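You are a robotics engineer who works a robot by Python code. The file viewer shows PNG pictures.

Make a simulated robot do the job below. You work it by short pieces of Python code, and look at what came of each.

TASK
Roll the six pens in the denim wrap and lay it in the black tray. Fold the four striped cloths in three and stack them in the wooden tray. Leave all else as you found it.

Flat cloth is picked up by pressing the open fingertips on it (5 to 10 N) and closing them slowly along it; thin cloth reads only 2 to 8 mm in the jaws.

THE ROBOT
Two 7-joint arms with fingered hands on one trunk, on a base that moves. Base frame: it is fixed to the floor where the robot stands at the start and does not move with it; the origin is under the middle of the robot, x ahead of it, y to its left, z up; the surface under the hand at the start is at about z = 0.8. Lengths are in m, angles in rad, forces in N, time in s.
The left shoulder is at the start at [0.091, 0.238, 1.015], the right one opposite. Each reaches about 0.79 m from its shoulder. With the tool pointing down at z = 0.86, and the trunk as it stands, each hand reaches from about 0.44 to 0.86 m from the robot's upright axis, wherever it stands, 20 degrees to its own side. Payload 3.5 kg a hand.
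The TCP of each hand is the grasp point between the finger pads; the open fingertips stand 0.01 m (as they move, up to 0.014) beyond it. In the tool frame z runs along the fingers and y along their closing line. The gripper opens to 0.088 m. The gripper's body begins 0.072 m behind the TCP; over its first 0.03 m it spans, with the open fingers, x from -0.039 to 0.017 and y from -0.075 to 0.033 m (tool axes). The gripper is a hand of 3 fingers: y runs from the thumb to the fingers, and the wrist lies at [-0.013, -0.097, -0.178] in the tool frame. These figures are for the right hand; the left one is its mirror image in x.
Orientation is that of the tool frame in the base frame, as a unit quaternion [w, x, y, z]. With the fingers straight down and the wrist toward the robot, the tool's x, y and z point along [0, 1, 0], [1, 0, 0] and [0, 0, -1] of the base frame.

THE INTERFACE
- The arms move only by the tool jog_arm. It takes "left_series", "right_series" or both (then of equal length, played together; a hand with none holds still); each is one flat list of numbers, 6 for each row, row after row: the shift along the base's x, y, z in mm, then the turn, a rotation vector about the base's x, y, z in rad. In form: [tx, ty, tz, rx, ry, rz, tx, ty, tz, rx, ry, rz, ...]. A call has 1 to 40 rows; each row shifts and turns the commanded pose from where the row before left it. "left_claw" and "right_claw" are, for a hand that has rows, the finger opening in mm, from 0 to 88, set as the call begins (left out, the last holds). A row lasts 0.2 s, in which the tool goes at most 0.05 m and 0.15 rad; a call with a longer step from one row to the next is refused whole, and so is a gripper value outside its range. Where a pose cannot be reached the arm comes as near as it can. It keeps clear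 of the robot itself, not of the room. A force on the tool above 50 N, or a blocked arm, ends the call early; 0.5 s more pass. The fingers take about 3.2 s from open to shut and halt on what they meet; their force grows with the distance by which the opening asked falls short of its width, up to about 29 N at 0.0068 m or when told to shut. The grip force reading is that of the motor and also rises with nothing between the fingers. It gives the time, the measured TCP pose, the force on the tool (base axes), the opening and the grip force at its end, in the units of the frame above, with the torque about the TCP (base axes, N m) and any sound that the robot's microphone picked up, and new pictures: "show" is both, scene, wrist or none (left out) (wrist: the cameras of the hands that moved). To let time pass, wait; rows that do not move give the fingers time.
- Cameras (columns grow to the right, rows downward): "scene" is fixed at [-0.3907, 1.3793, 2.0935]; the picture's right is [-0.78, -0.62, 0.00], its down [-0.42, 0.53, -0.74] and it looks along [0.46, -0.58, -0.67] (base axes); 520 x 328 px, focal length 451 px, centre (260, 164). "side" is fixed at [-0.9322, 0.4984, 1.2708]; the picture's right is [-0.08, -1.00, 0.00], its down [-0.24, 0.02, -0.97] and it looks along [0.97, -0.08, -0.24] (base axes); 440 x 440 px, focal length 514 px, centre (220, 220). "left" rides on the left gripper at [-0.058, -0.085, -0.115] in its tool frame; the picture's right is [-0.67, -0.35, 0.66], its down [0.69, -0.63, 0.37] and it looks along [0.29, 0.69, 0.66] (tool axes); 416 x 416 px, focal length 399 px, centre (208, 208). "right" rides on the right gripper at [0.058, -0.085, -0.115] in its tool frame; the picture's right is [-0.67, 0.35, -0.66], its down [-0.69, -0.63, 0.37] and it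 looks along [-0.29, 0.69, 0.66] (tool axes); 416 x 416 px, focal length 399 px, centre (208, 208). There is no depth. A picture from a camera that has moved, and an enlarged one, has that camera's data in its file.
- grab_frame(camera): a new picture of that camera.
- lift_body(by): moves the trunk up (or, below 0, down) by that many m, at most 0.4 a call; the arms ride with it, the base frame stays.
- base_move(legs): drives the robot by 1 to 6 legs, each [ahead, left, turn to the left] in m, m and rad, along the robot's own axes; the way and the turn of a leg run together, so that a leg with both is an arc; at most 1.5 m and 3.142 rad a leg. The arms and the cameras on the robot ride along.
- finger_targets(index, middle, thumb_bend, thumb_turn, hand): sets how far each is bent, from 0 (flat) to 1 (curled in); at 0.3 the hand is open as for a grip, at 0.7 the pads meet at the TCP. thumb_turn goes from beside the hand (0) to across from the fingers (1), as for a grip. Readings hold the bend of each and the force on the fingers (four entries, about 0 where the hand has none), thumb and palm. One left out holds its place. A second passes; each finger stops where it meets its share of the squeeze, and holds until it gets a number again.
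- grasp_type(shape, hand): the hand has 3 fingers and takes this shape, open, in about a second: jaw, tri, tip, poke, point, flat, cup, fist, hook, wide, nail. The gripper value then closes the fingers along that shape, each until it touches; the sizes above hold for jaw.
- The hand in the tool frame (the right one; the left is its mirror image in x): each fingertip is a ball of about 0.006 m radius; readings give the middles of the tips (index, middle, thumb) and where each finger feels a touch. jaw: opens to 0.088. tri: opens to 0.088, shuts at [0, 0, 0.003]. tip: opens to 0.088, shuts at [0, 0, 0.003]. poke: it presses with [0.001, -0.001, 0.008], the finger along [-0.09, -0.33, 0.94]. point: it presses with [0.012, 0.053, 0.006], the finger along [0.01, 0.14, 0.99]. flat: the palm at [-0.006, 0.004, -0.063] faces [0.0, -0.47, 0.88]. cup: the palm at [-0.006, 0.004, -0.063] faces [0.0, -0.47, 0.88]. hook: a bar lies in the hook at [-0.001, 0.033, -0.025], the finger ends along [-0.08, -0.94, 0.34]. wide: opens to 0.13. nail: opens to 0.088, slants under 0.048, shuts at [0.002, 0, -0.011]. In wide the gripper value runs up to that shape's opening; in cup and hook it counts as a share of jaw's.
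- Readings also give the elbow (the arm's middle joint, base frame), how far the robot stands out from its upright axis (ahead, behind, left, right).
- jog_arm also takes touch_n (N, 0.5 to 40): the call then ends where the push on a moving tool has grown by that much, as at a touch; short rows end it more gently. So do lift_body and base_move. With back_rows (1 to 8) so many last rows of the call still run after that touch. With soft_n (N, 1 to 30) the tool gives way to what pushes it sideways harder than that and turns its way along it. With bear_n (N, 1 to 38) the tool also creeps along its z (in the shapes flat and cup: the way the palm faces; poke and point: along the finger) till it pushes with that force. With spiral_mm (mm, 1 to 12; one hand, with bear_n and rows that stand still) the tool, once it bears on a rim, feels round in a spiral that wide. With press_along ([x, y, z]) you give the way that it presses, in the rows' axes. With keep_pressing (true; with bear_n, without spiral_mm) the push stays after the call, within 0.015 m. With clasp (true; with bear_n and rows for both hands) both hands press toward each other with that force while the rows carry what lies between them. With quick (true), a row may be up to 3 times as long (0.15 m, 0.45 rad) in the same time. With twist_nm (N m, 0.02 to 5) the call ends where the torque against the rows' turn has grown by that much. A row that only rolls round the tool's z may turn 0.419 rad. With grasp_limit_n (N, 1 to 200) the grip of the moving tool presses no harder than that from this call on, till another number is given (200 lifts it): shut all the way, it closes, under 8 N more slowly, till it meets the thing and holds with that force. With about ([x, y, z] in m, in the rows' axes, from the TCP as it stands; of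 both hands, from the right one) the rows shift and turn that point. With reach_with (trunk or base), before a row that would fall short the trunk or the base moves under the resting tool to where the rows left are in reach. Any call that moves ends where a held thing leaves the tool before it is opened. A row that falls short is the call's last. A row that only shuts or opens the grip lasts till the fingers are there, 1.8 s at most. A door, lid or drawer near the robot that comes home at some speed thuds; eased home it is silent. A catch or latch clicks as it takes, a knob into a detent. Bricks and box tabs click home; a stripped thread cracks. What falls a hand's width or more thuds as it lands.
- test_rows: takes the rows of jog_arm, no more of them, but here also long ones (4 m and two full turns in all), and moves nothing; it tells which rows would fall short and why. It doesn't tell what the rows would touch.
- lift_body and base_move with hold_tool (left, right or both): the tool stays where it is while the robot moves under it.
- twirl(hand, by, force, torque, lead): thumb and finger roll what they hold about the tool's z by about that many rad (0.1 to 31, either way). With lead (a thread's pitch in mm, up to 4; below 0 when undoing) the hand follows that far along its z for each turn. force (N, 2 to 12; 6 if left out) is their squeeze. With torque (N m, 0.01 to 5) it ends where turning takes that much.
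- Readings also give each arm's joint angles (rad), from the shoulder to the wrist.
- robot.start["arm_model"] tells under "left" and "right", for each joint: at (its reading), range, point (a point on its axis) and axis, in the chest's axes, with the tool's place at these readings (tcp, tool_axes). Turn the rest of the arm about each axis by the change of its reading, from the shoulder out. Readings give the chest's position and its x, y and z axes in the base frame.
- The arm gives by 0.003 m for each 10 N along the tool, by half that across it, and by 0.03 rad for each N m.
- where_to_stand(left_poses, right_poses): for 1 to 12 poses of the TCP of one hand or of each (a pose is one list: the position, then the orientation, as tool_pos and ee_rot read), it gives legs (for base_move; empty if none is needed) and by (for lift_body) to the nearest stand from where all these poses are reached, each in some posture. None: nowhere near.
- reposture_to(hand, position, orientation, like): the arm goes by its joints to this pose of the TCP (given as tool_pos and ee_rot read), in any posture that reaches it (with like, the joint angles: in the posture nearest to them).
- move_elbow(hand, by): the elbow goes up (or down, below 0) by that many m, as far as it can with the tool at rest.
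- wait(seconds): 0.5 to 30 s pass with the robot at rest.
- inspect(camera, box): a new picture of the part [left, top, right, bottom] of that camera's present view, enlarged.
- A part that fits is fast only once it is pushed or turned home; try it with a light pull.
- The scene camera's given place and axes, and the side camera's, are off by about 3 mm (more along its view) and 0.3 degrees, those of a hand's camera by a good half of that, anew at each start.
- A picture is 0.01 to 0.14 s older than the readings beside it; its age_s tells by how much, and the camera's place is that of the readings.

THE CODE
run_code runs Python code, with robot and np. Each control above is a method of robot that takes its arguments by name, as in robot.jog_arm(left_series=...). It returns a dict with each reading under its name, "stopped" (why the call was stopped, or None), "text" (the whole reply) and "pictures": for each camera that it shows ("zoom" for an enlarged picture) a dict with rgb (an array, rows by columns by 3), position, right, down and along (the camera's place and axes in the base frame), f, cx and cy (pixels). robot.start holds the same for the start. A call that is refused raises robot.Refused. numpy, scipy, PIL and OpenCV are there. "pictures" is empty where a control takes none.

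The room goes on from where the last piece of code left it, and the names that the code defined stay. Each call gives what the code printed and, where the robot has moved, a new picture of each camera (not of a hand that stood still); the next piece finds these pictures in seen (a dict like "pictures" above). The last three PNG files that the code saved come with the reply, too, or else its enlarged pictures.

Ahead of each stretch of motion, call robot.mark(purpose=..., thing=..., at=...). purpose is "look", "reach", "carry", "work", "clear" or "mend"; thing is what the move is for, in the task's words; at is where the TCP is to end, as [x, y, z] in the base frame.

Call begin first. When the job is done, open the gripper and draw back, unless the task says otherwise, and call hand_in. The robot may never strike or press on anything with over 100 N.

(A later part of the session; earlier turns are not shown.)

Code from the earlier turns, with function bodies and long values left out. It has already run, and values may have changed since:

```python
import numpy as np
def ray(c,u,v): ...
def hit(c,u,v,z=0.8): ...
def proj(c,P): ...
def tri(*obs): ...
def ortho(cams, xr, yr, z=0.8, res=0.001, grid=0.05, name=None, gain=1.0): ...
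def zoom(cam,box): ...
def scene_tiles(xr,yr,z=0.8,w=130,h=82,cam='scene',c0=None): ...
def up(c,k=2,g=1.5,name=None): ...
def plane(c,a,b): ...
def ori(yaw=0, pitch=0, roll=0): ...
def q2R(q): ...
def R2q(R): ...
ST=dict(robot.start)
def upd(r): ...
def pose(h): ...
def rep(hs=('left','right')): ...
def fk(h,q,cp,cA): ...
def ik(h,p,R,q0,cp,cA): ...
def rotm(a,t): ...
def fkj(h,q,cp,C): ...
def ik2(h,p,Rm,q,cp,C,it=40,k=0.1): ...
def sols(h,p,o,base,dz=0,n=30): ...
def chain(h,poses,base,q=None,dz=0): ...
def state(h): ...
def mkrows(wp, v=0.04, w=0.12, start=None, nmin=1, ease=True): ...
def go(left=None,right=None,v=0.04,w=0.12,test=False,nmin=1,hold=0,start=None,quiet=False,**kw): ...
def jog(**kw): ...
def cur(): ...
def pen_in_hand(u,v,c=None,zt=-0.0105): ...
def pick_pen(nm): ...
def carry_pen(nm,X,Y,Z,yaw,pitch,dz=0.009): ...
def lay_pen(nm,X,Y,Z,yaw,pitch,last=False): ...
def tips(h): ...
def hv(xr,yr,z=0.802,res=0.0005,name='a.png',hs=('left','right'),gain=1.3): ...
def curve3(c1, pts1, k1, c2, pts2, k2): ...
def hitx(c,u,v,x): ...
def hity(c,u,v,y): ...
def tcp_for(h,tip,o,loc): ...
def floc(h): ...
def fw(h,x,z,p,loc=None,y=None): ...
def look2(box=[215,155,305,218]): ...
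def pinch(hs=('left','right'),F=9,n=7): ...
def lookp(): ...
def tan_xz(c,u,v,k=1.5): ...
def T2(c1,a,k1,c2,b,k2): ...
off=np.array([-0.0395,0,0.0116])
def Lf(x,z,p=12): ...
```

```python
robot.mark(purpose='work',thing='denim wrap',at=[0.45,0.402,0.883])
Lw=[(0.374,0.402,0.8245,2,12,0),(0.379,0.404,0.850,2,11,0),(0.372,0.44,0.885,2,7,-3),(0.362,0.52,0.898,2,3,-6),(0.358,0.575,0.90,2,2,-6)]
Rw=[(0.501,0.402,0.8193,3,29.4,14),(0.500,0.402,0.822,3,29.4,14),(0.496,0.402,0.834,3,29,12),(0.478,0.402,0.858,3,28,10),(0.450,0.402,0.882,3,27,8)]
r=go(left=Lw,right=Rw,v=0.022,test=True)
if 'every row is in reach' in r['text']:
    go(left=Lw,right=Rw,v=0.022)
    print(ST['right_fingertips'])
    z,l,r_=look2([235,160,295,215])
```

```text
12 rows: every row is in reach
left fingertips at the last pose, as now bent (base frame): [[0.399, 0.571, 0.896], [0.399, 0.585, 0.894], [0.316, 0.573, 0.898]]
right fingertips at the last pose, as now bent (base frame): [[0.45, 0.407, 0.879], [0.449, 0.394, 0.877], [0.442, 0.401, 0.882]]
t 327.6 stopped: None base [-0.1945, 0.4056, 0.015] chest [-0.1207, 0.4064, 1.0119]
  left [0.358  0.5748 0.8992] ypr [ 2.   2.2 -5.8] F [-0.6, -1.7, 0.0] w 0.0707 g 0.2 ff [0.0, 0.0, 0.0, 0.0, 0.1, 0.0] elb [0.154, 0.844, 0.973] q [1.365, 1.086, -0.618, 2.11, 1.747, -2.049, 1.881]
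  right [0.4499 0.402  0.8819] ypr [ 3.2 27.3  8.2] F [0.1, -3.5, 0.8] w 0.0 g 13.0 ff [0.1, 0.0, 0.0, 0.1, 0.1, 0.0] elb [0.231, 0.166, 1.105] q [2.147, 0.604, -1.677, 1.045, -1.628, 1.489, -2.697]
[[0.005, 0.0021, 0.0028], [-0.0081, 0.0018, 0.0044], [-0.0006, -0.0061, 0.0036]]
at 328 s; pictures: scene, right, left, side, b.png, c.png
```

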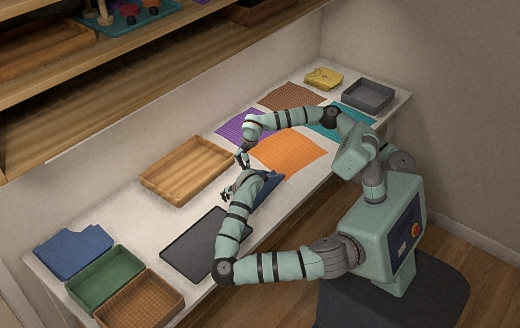

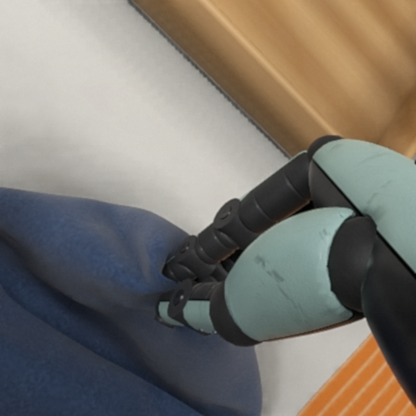

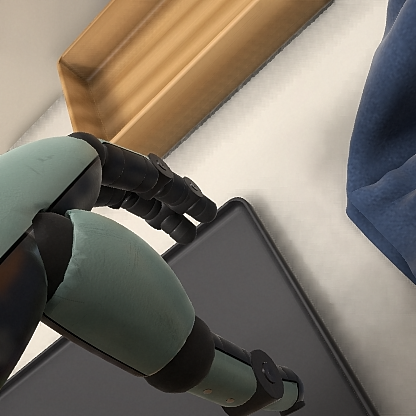

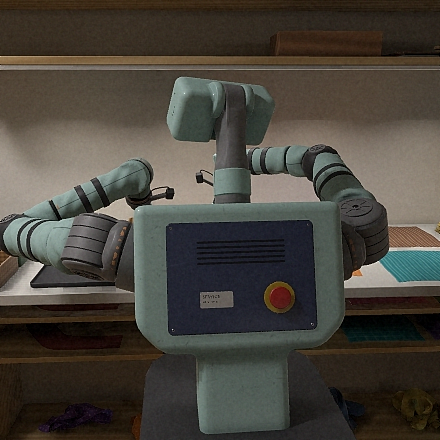

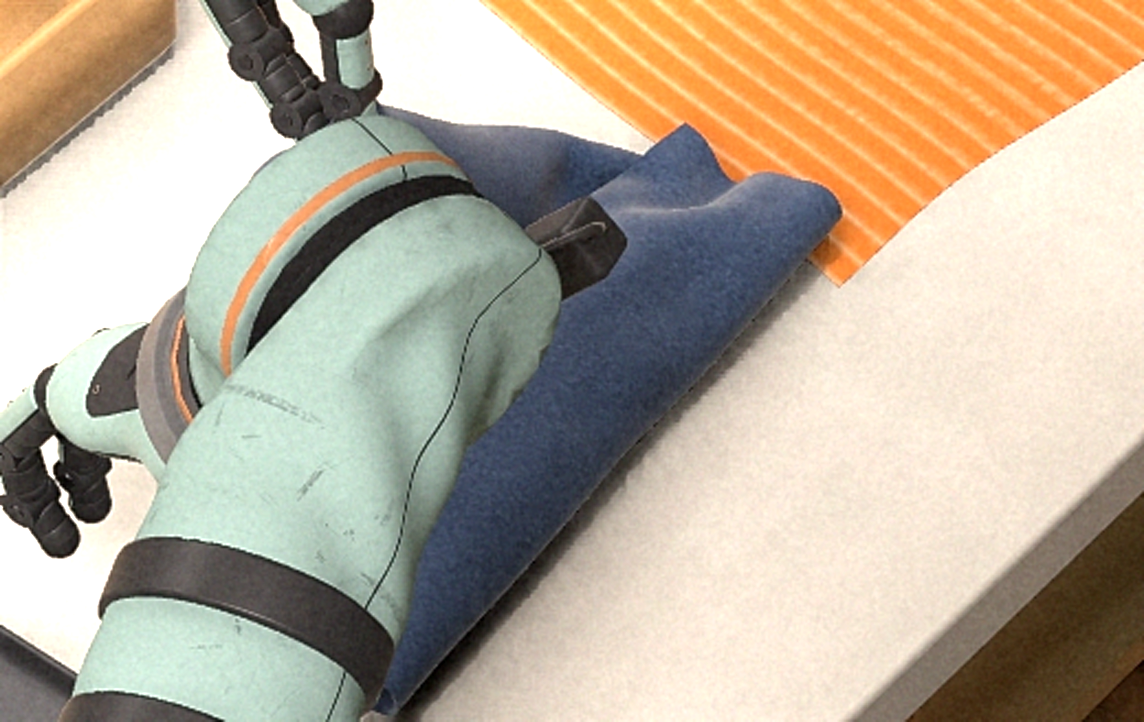

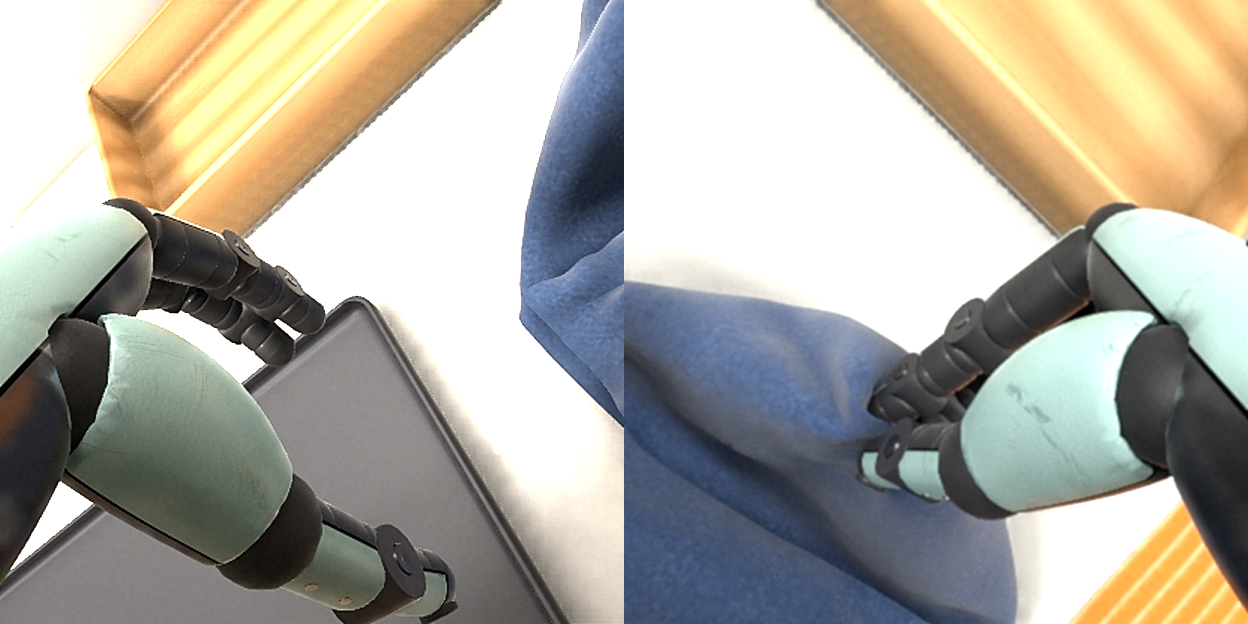

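```python
hv((0.31,0.52),(0.27,0.55),z=0.812,res=0.0004,hs=('right',),gain=1.8)
ortho(z,(0.29,0.52),(0.22,0.56),z=0.812,res=0.0005,name='b.png',gain=1.8);
```

```text
at 328 s; pictures: a.png, b.png
```

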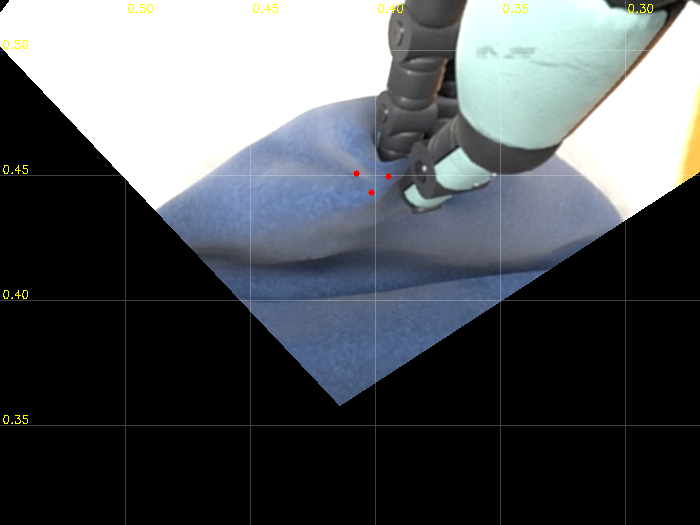

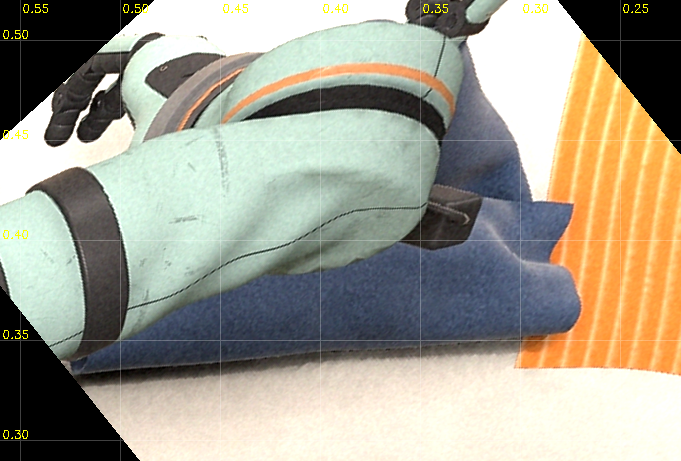

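```python
robot.mark(purpose='work',thing='denim wrap',at=[0.333,0.395,0.86])
Rw=[(0.42,0.401,0.897,4,24,6),(0.386,0.399,0.900,5,18,4),(0.354,0.397,0.886,5,10,2),(0.333,0.395,0.861,5,4,0)]
r=go(right=Rw+[(0.326,0.395,0.835,5,-3,0),(0.328,0.395,0.819,5,-8,0)],v=0.02,test=True)
if 'every row is in reach' in r['text']:
    go(right=Rw,v=0.02)
    print(ST['right_fingertips'])
    z,l,r_=look2([235,160,295,215])
```

```text
10 rows: every row is in reach
right fingertips at the last pose, as now bent (base frame): [[0.33, 0.4, 0.817], [0.331, 0.387, 0.816], [0.321, 0.393, 0.815]]
t 329.7 stopped: None base [-0.1945, 0.4056, 0.015] chest [-0.1212, 0.4064, 1.0119]
  right [0.3321 0.3944 0.8617] ypr [ 5.1  3.8 -0.2] F [1.2, 0.5, -1.1] w 0.0 g 13.4 ff [0.0, 0.0, 0.1, 0.0, 0.1, 0.0] elb [0.202, 0.112, 1.161] q [2.318, 0.824, -1.798, 2.009, -2.234, 1.34, -1.808]
[[0.005, 0.0021, 0.0028], [-0.0081, 0.0018, 0.0044], [-0.0006, -0.0061, 0.0036]]
at 330 s; pictures: scene, right, side, b.png, c.png
```

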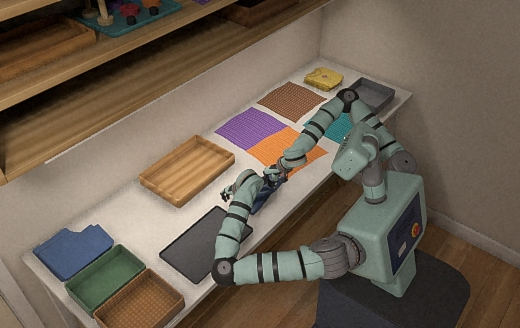

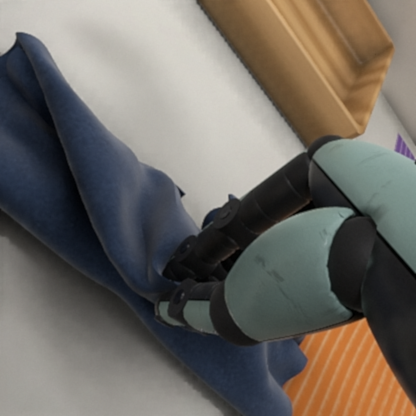

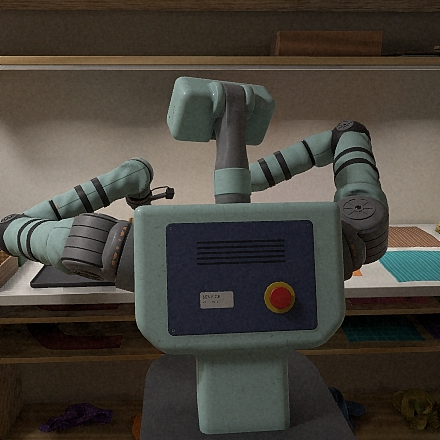

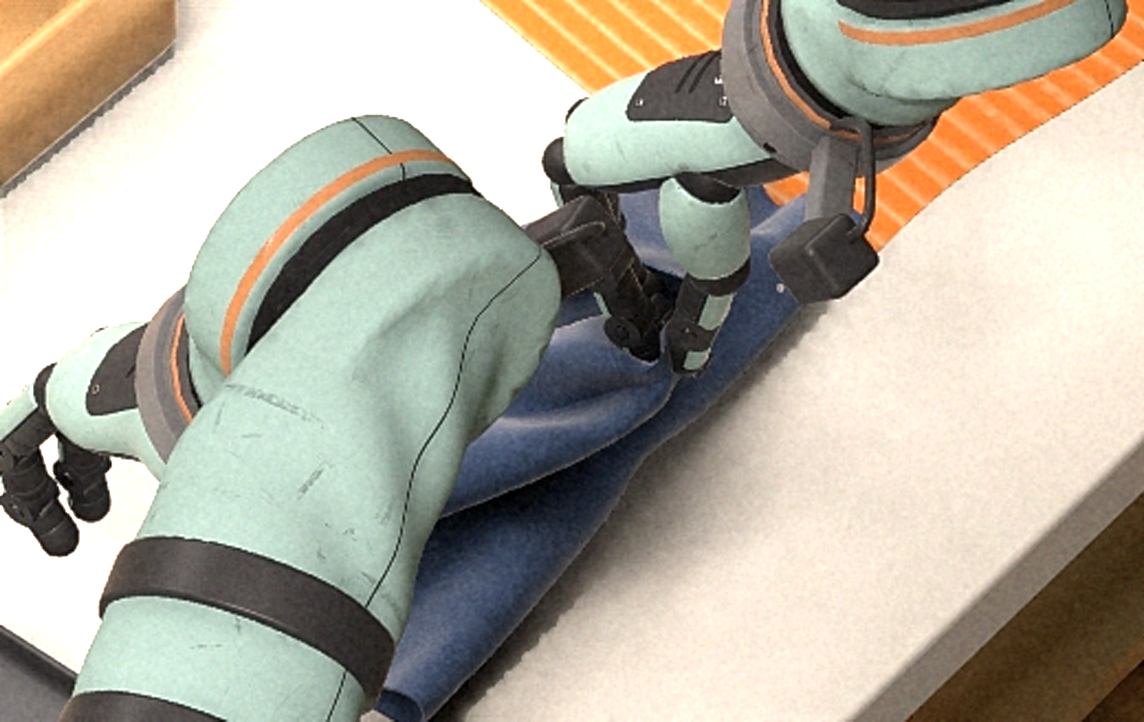

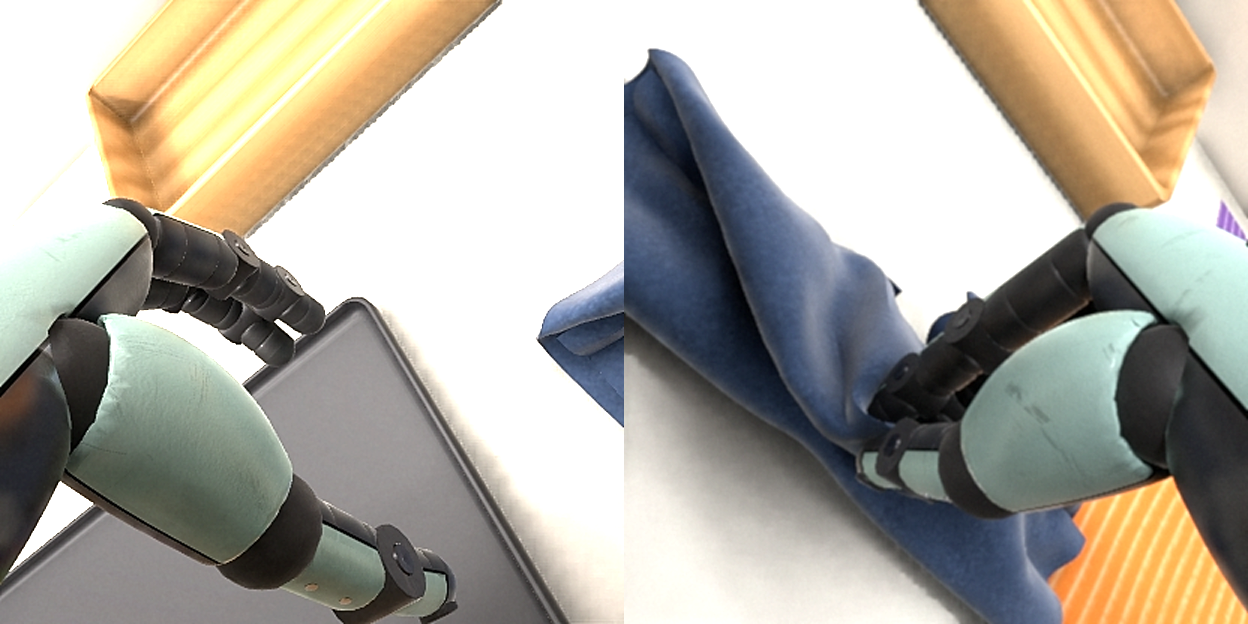

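```python
hv((0.28,0.52),(0.24,0.57),z=0.825,res=0.0004,hs=('right',),gain=1.8)
up(r_,2.4,2.0,'c.png')
s=zoom('side',[150,190,290,330]);up(s,2,1.8,'b.png')
```

```text
at 330 s; pictures: a.png, c.png, b.png
```

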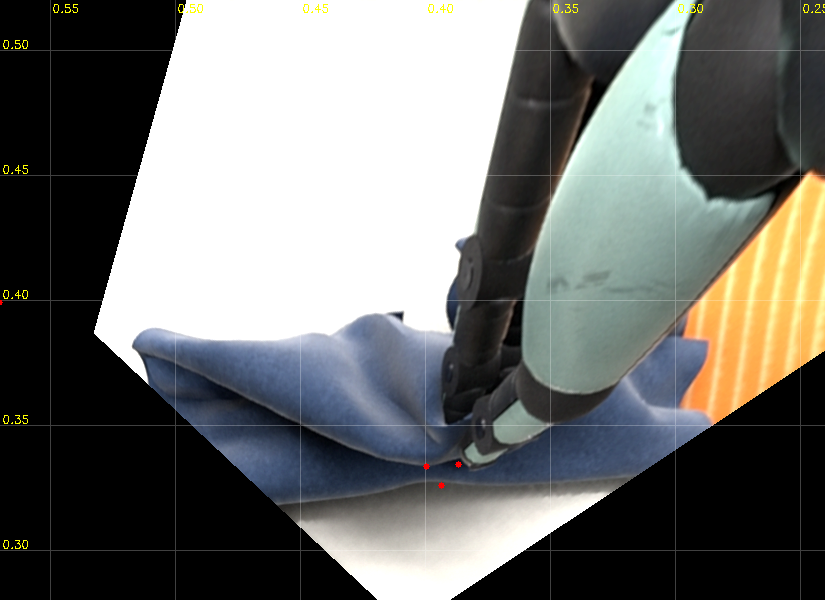

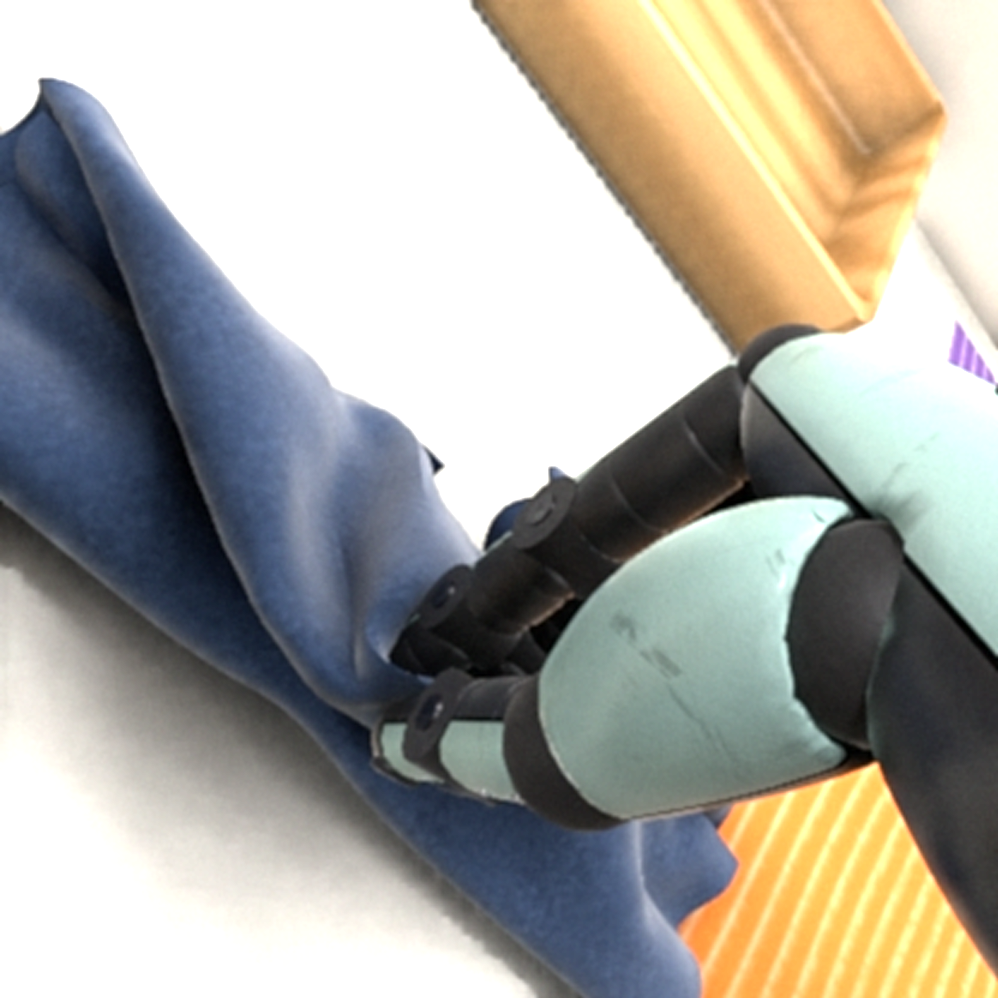

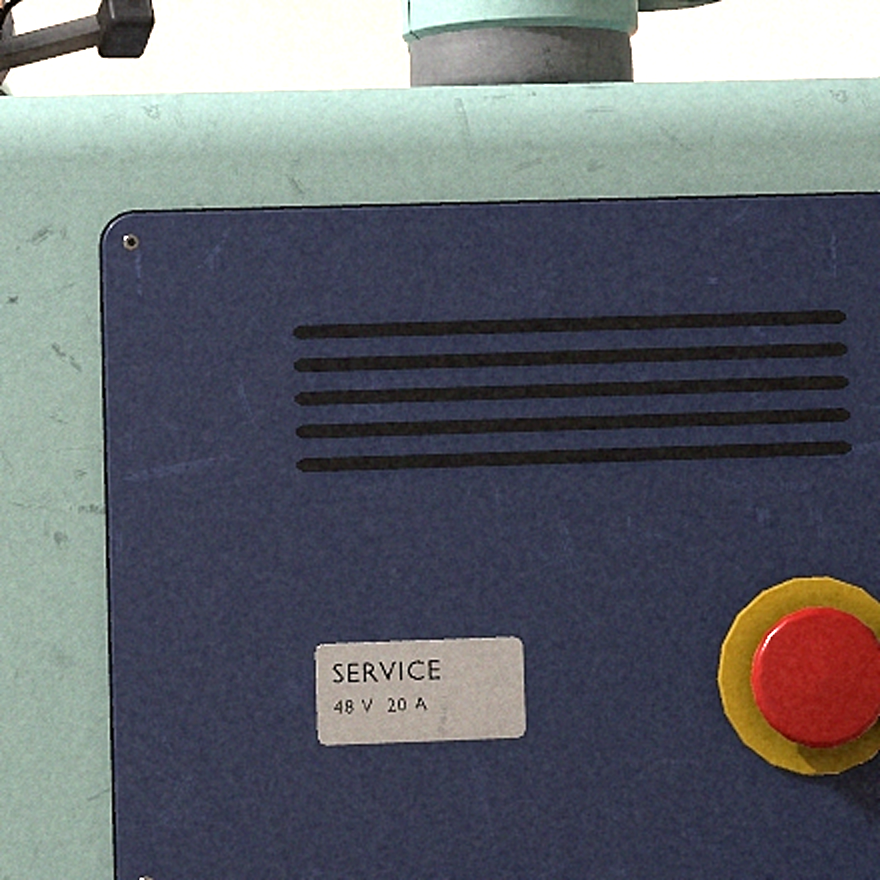

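```python
Rw=[(0.320,0.394,0.843,5,-1,0),(0.314,0.394,0.826,5,-5,0),(0.314,0.394,0.818,5,-6,0)]
go(right=Rw,v=0.012)
robot.mark(purpose='clear',thing='denim wrap',at=[0.33,0.37,0.90])
go(right=[(0.312,0.394,0.818,5,-6,0)],nmin=3,right_claw=20)
z,l,r_=look2([235,160,295,215])
```

```text
t 331.4 stopped: None base [-0.1945, 0.4056, 0.015] chest [-0.1213, 0.4064, 1.012]
  right [0.3143 0.3939 0.8173] ypr [ 5.  -5.8 -0. ] F [0.7, -2.2, -1.8] w 0.0 g 14.1 ff [0.1, 0.0, 0.1, 0.0, 0.0, 0.1] elb [0.214, 0.13, 1.144] q [2.276, 0.749, -1.899, 2.173, -2.628, 1.433, -1.482]
t 332.6 stopped: None base [-0.1945, 0.4056, 0.015] chest [-0.1214, 0.4063, 1.012]
  right [0.3117 0.3943 0.8185] ypr [ 4.9 -6.3  0.3] F [-0.8, -1.2, -1.0] w 0.0207 g 0.1 ff [0.2, 0.0, 0.0, 0.0, 0.0, 0.0] elb [0.213, 0.131, 1.145] q [2.279, 0.749, -1.899, 2.183, -2.639, 1.442, -1.471]
at 333 s; pictures: scene, right, side, b.png, c.png
```

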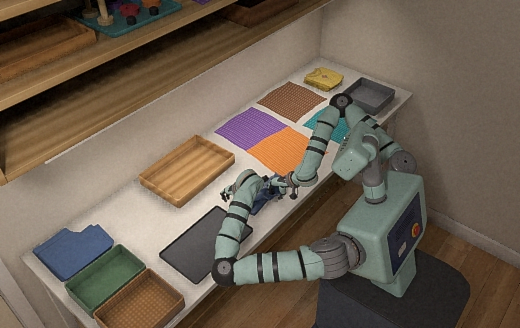

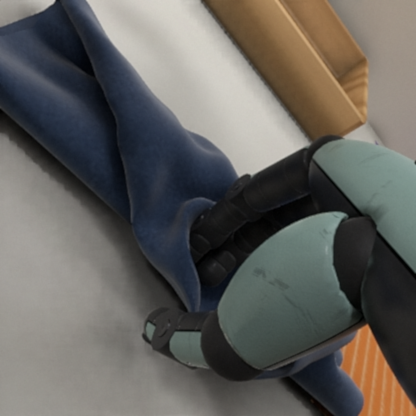

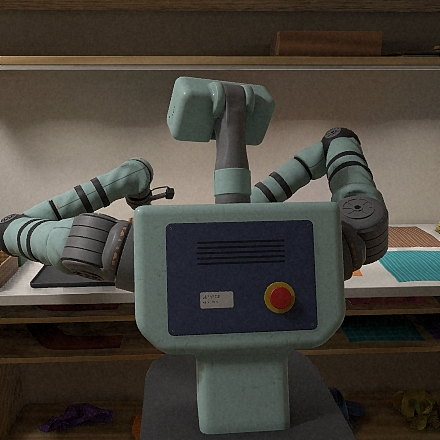

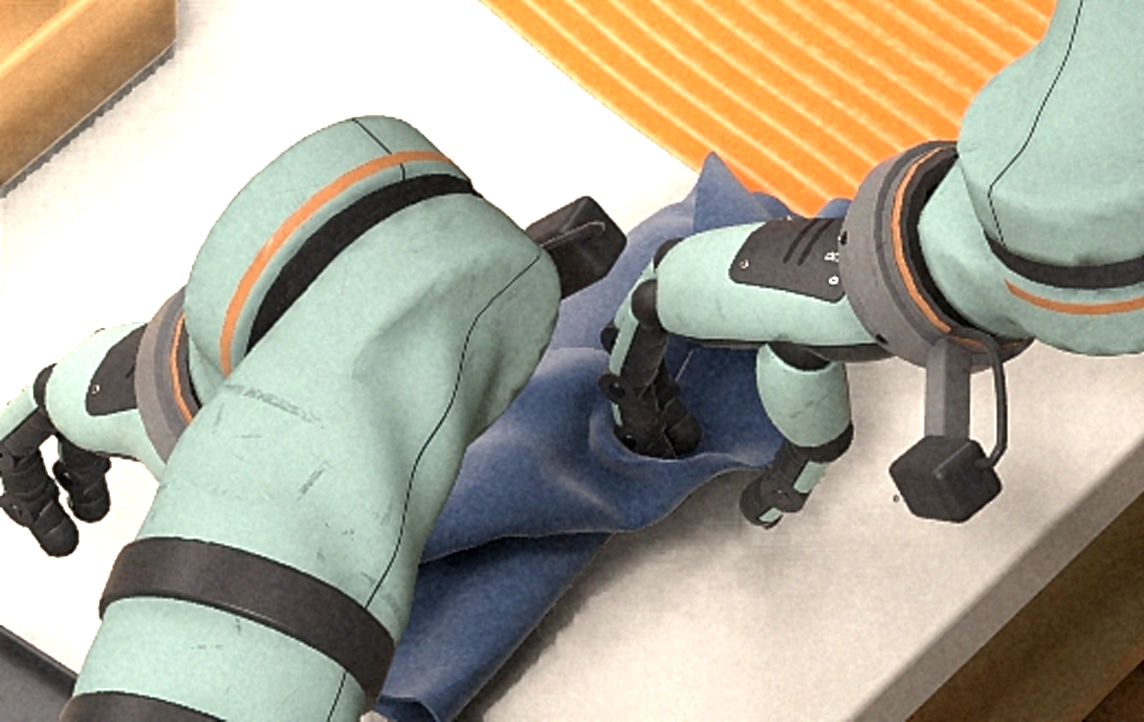

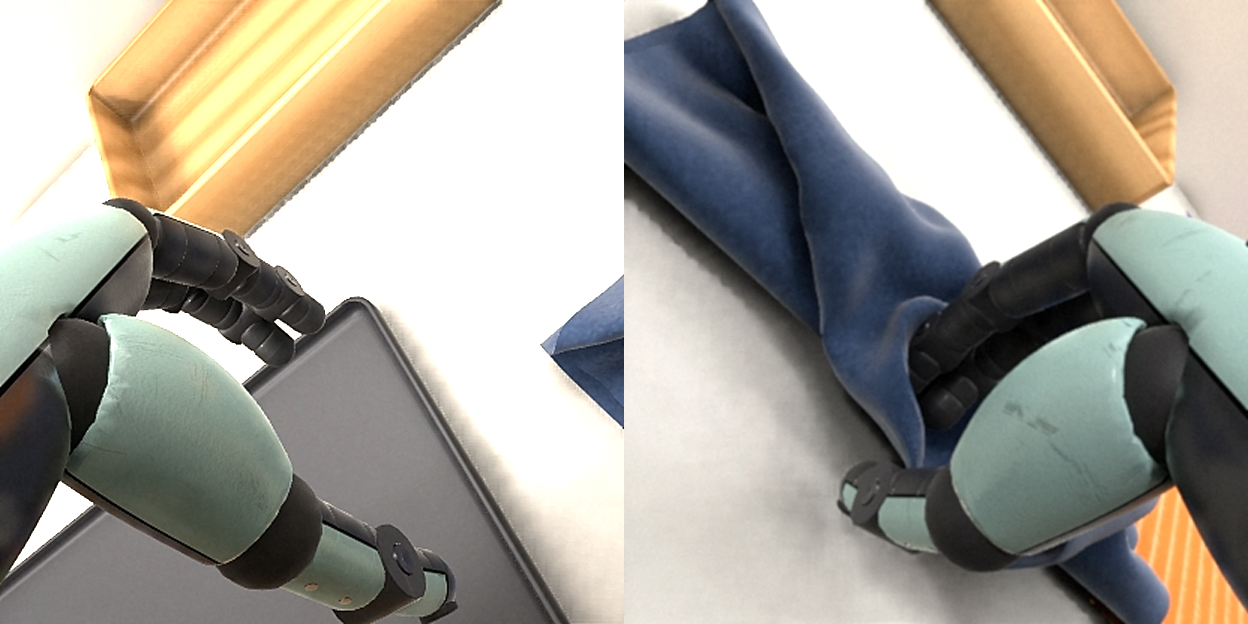

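```python
go(right=[(0.3125,0.394,0.85,5,-4,0),(0.325,0.375,0.885,5,2,3),(0.345,0.345,0.90,5,8,8)],v=0.025)
z,l,r_=look2([235,160,295,215])
hv((0.28,0.50),(0.24,0.57),z=0.825,res=0.0004,hs=('right',),gain=1.8)
```

```text
t 334.6 stopped: None base [-0.1945, 0.4056, 0.015] chest [-0.1213, 0.4059, 1.012]
  right [0.345  0.3446 0.9001] ypr [5.  7.7 7.9] F [-1.2, -1.3, -0.6] w 0.0218 g 0.0 ff [0.0, 0.0, 0.0, 0.0, 0.0, 0.1] elb [0.174, 0.04, 1.16] q [2.299, 1.084, -1.744, 2.026, -2.033, 1.223, -1.988]
at 335 s; pictures: scene, right, side, b.png, c.png, a.png
```

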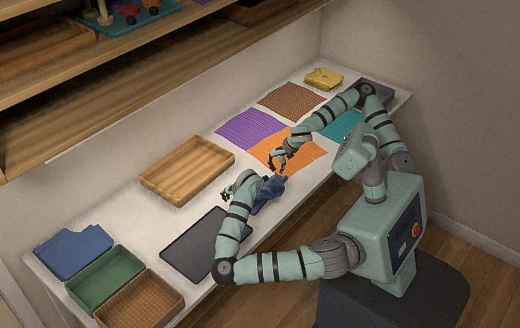

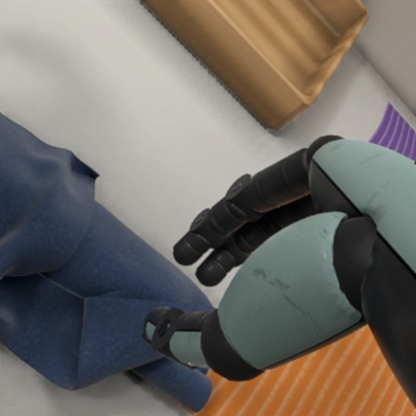

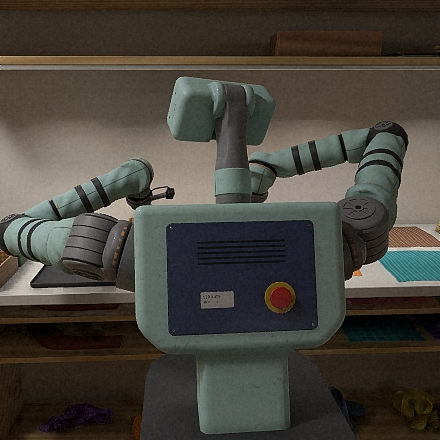

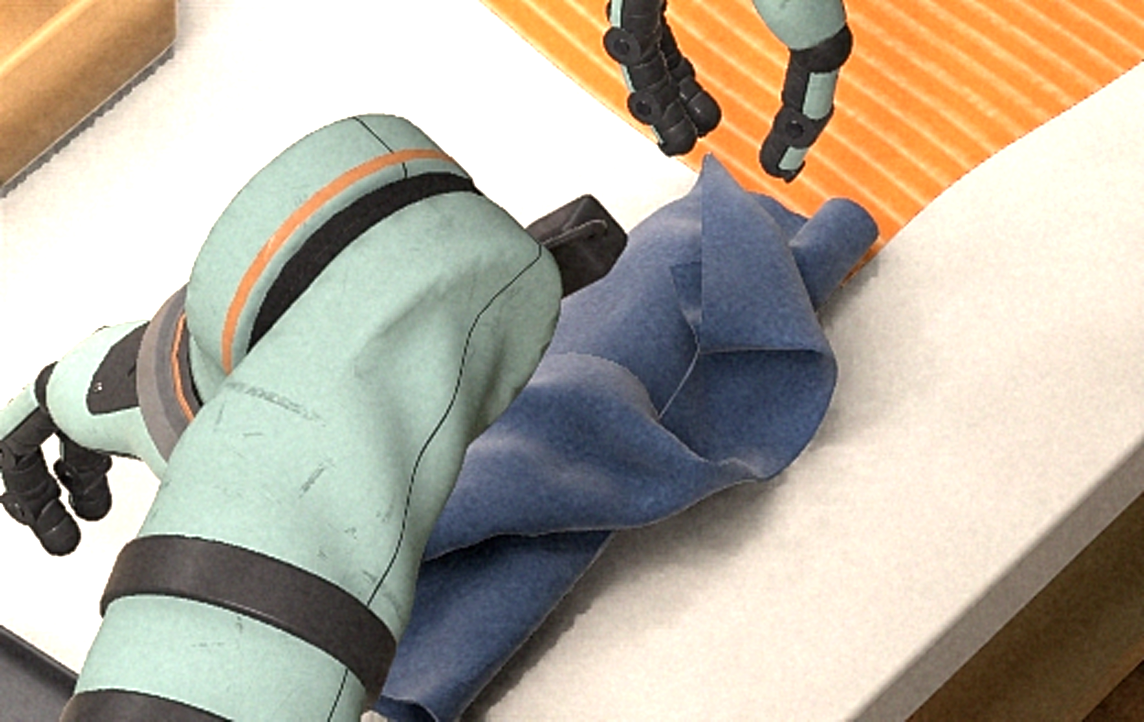

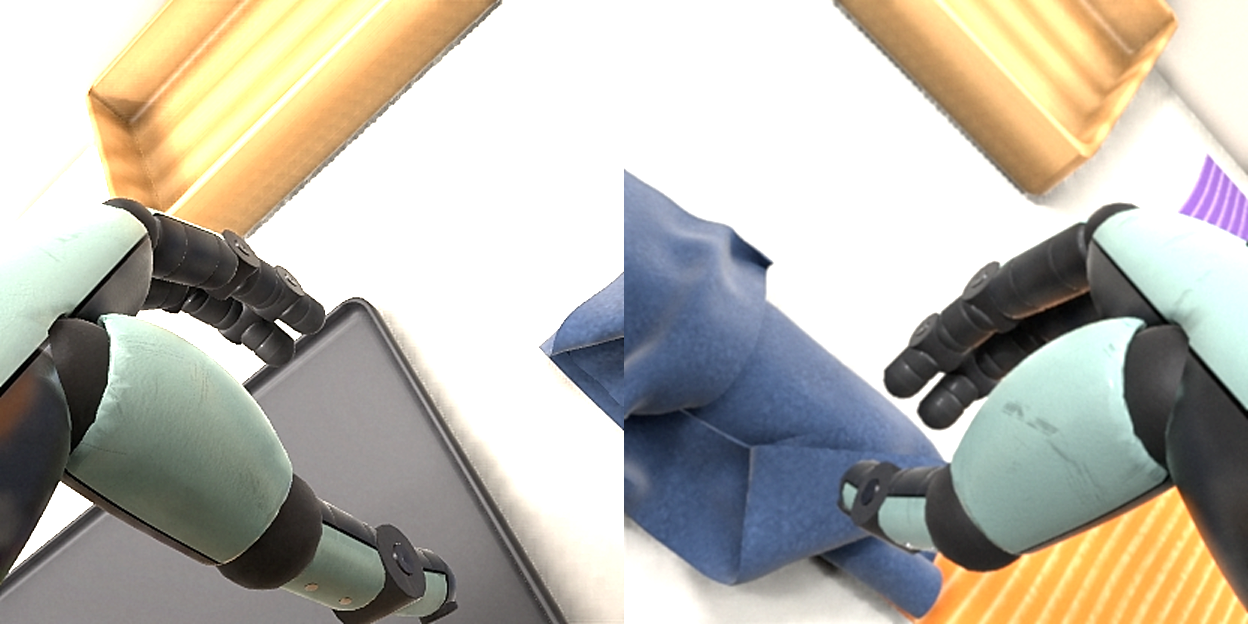

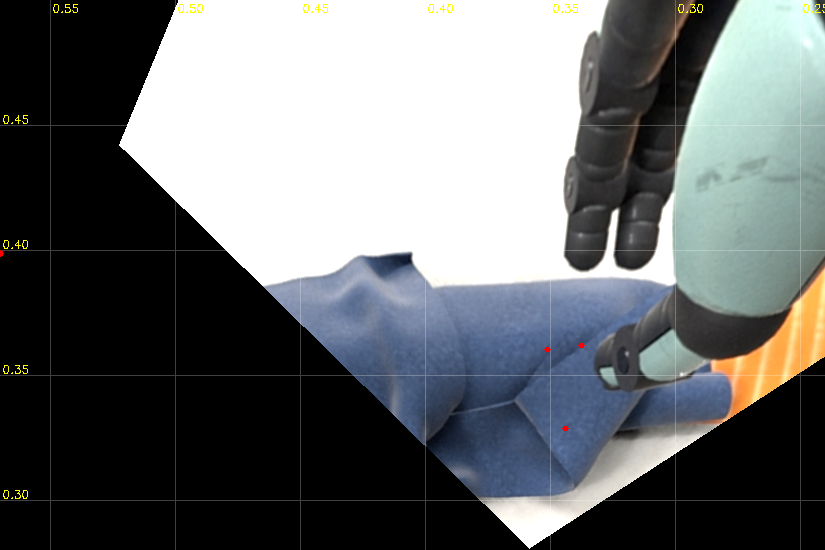

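```python
zz=zoom('scene',[252,165,288,200]);up(zz,2.0,2.0,'b.png')
b=zoom('right',[0,140,240,416]);up(b,2.4,2.2,'c.png');print(b['rgb'].shape,zz['rgb'].shape)
```

```text
(416, 416, 3) (328, 520, 3)
at 335 s; pictures: b.png, c.png
```

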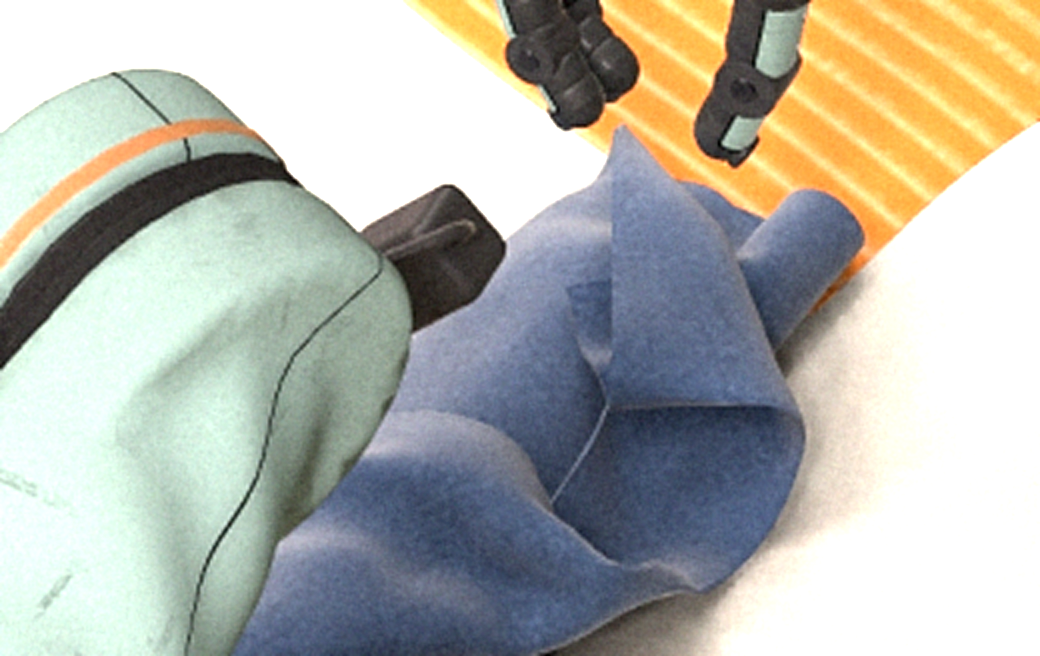

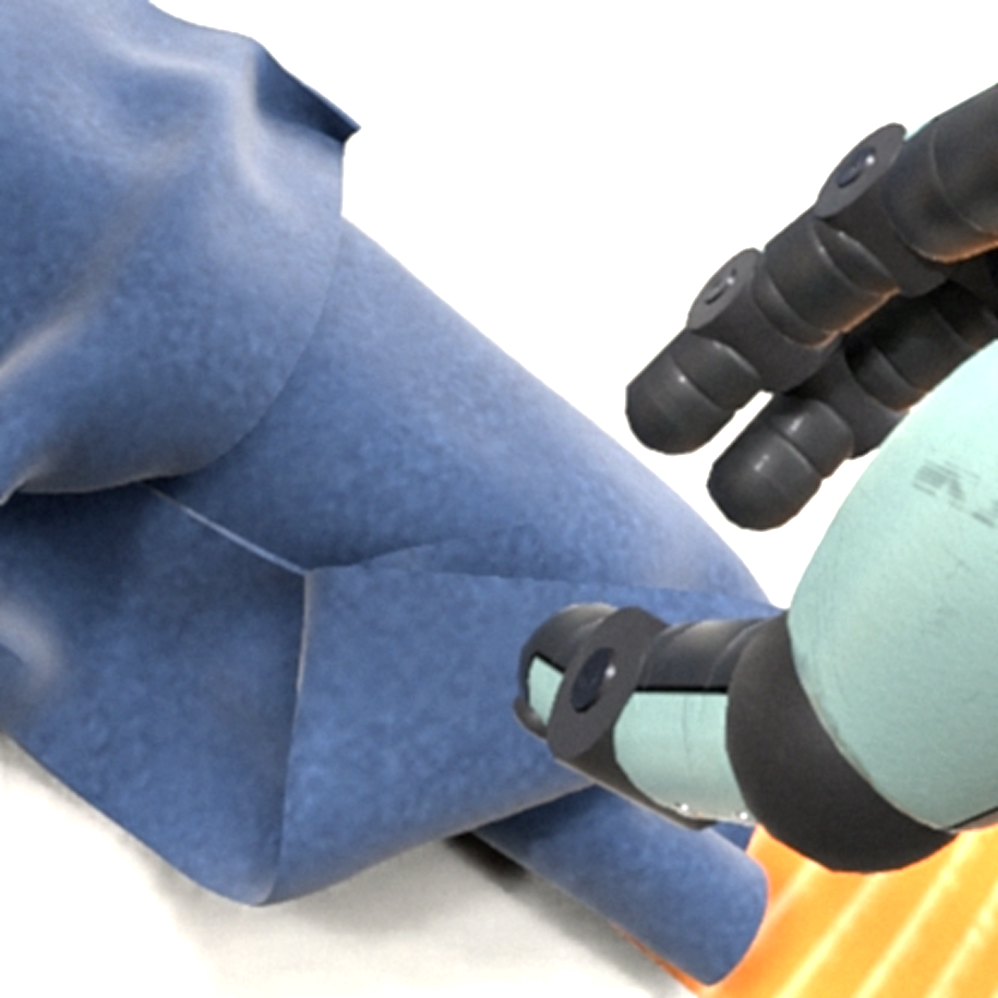

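```python
for n,ps,pb in [('R corner',(610,407),(305,573)),('R fold end',(802,425),(268,900)),('crease',(555,500),(147,485)),('Lflap edge pt',(700,590),(0,500))]:
    print(n,T2(zz,ps,2.0,b,pb,2.4))
def epi(c1,p1,k1,c2,k2,zs):
    for zq in zs:
        P=hit(c1,p1[0]/k1,p1[1]/k1,zq);print('   ',P.round(4),(proj(c2,P)[0]*k2).round(0))
print('L corner');epi(b,(360,127),2.4,zz,2.0,(0.805,0.815,0.825,0.835,0.845))
print('L edge a');epi(b,(342,215),2.4,zz,2.0,(0.825,0.835,0.845,0.855))
print('L edge b');epi(b,(300,350),2.4,zz,2.0,(0.825,0.835,0.845,0.855))
print('L edge c');epi(b,(200,470),2.4,zz,2.0,(0.825,0.835,0.845,0.855))
print('front');epi(b,(500,345),2.4,zz,2.0,(0.81,0.815,0.82,0.825))
```

```text
R corner (array([0.3404, 0.3655, 0.83  ]), 0.0021)
R fold end (array([0.307 , 0.3421, 0.8281]), 0.0023)
crease (array([0.3371, 0.3893, 0.8235]), 0.0017)
Lflap edge pt (array([0.3097, 0.3961, 0.8274]), 0.0116)
L corner
    [0.4112 0.408  0.805 ] [231. 457.]
    [0.4053 0.4068 0.815 ] [256. 433.]
    [0.3993 0.4055 0.825 ] [282. 409.]
    [0.3933 0.4042 0.835 ] [307. 385.]
    [0.3874 0.403  0.845 ] [333. 361.]
L edge a
    [0.3854 0.3972 0.825 ] [358. 417.]
    [0.3801 0.3964 0.835 ] [380. 392.]
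    [0.3748 0.3955 0.845 ] [403. 368.]
    [0.3695 0.3947 0.855 ] [426. 342.]
L edge b
    [0.3641 0.387  0.825 ] [467. 435.]
    [0.3598 0.3866 0.835 ] [485. 409.]
    [0.3555 0.3863 0.845 ] [503. 384.]
    [0.3512 0.3859 0.855 ] [521. 358.]
L edge c
    [0.3411 0.385  0.825 ] [560. 478.]
    [0.338  0.3847 0.835 ] [573. 451.]
    [0.3348 0.3845 0.845 ] [587. 423.]
    [0.3316 0.3842 0.855 ] [601. 395.]
front
    [0.3953 0.3641 0.81  ] [417. 359.]
    [0.3927 0.3644 0.815 ] [426. 349.]
    [0.39   0.3648 0.82  ] [435. 339.]
    [0.3873 0.3651 0.825 ] [444. 329.]
at 335 s; pictures: none, as the robot has not moved
```

```python
robot.mark(purpose='mend',thing='denim wrap',at=[0.405,0.425,0.865])
Lw=[(0.385,0.50,0.895,0,18,-8),(0.405,0.43,0.868,-3,33,-8)]
Rw=[(0.340,0.29,0.90,5,10,12),(0.335,0.245,0.895,5,12,14)]
r=go(left=Lw,right=Rw,v=0.025,test=True)
go(left=Lw+[(0.398,0.415,0.833,-3,35,-8)],right=Rw+[Rw[-1]],v=0.025,test=True)
if 'every row is in reach' in r['text']:
    go(left=Lw,right=Rw,v=0.025,left_claw=28)
    z,l,r_=look2([235,160,295,215])
```

```text
8 rows: every row is in reach
left fingertips at the last pose, as now bent (base frame): [[0.438, 0.423, 0.844], [0.438, 0.437, 0.842], [0.368, 0.432, 0.888]]
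right fingertips at the last pose, as now bent (base frame): [[0.35, 0.253, 0.889], [0.351, 0.239, 0.886], [0.319, 0.245, 0.896]]
9 rows: every row is in reach
left fingertips at the last pose, as now bent (base frame): [[0.43, 0.409, 0.808], [0.43, 0.422, 0.806], [0.362, 0.417, 0.855]]
right fingertips at the last pose, as now bent (base frame): [[0.35, 0.253, 0.889], [0.351, 0.239, 0.886], [0.318, 0.245, 0.896]]
t 336.8 stopped: None base [-0.1945, 0.4056, 0.015] chest [-0.1211, 0.4049, 1.0121]
  left [0.4056 0.4285 0.8686] ypr [-2.6 32.9 -7.8] F [1.3, 0.1, -0.1] w 0.0296 g 0.0 ff [0.1, 0.0, 0.0, 0.1, 0.2, 0.1] elb [0.234, 0.672, 0.989] q [1.709, 0.529, -0.85, 1.213, 2.079, -2.189, 1.754]
  right [0.3353 0.2445 0.8944] ypr [ 5.  12.4 13.9] F [1.6, -1.3, -1.0] w 0.0218 g 0.1 ff [0.0, 0.0, 0.0, 0.0, 0.0, 0.0] elb [0.114, -0.046, 1.135] q [2.199, 1.435, -1.738, 2.1, -1.857, 1.124, -2.255]
at 337 s; pictures: scene, right, left, side, b.png, c.png
```

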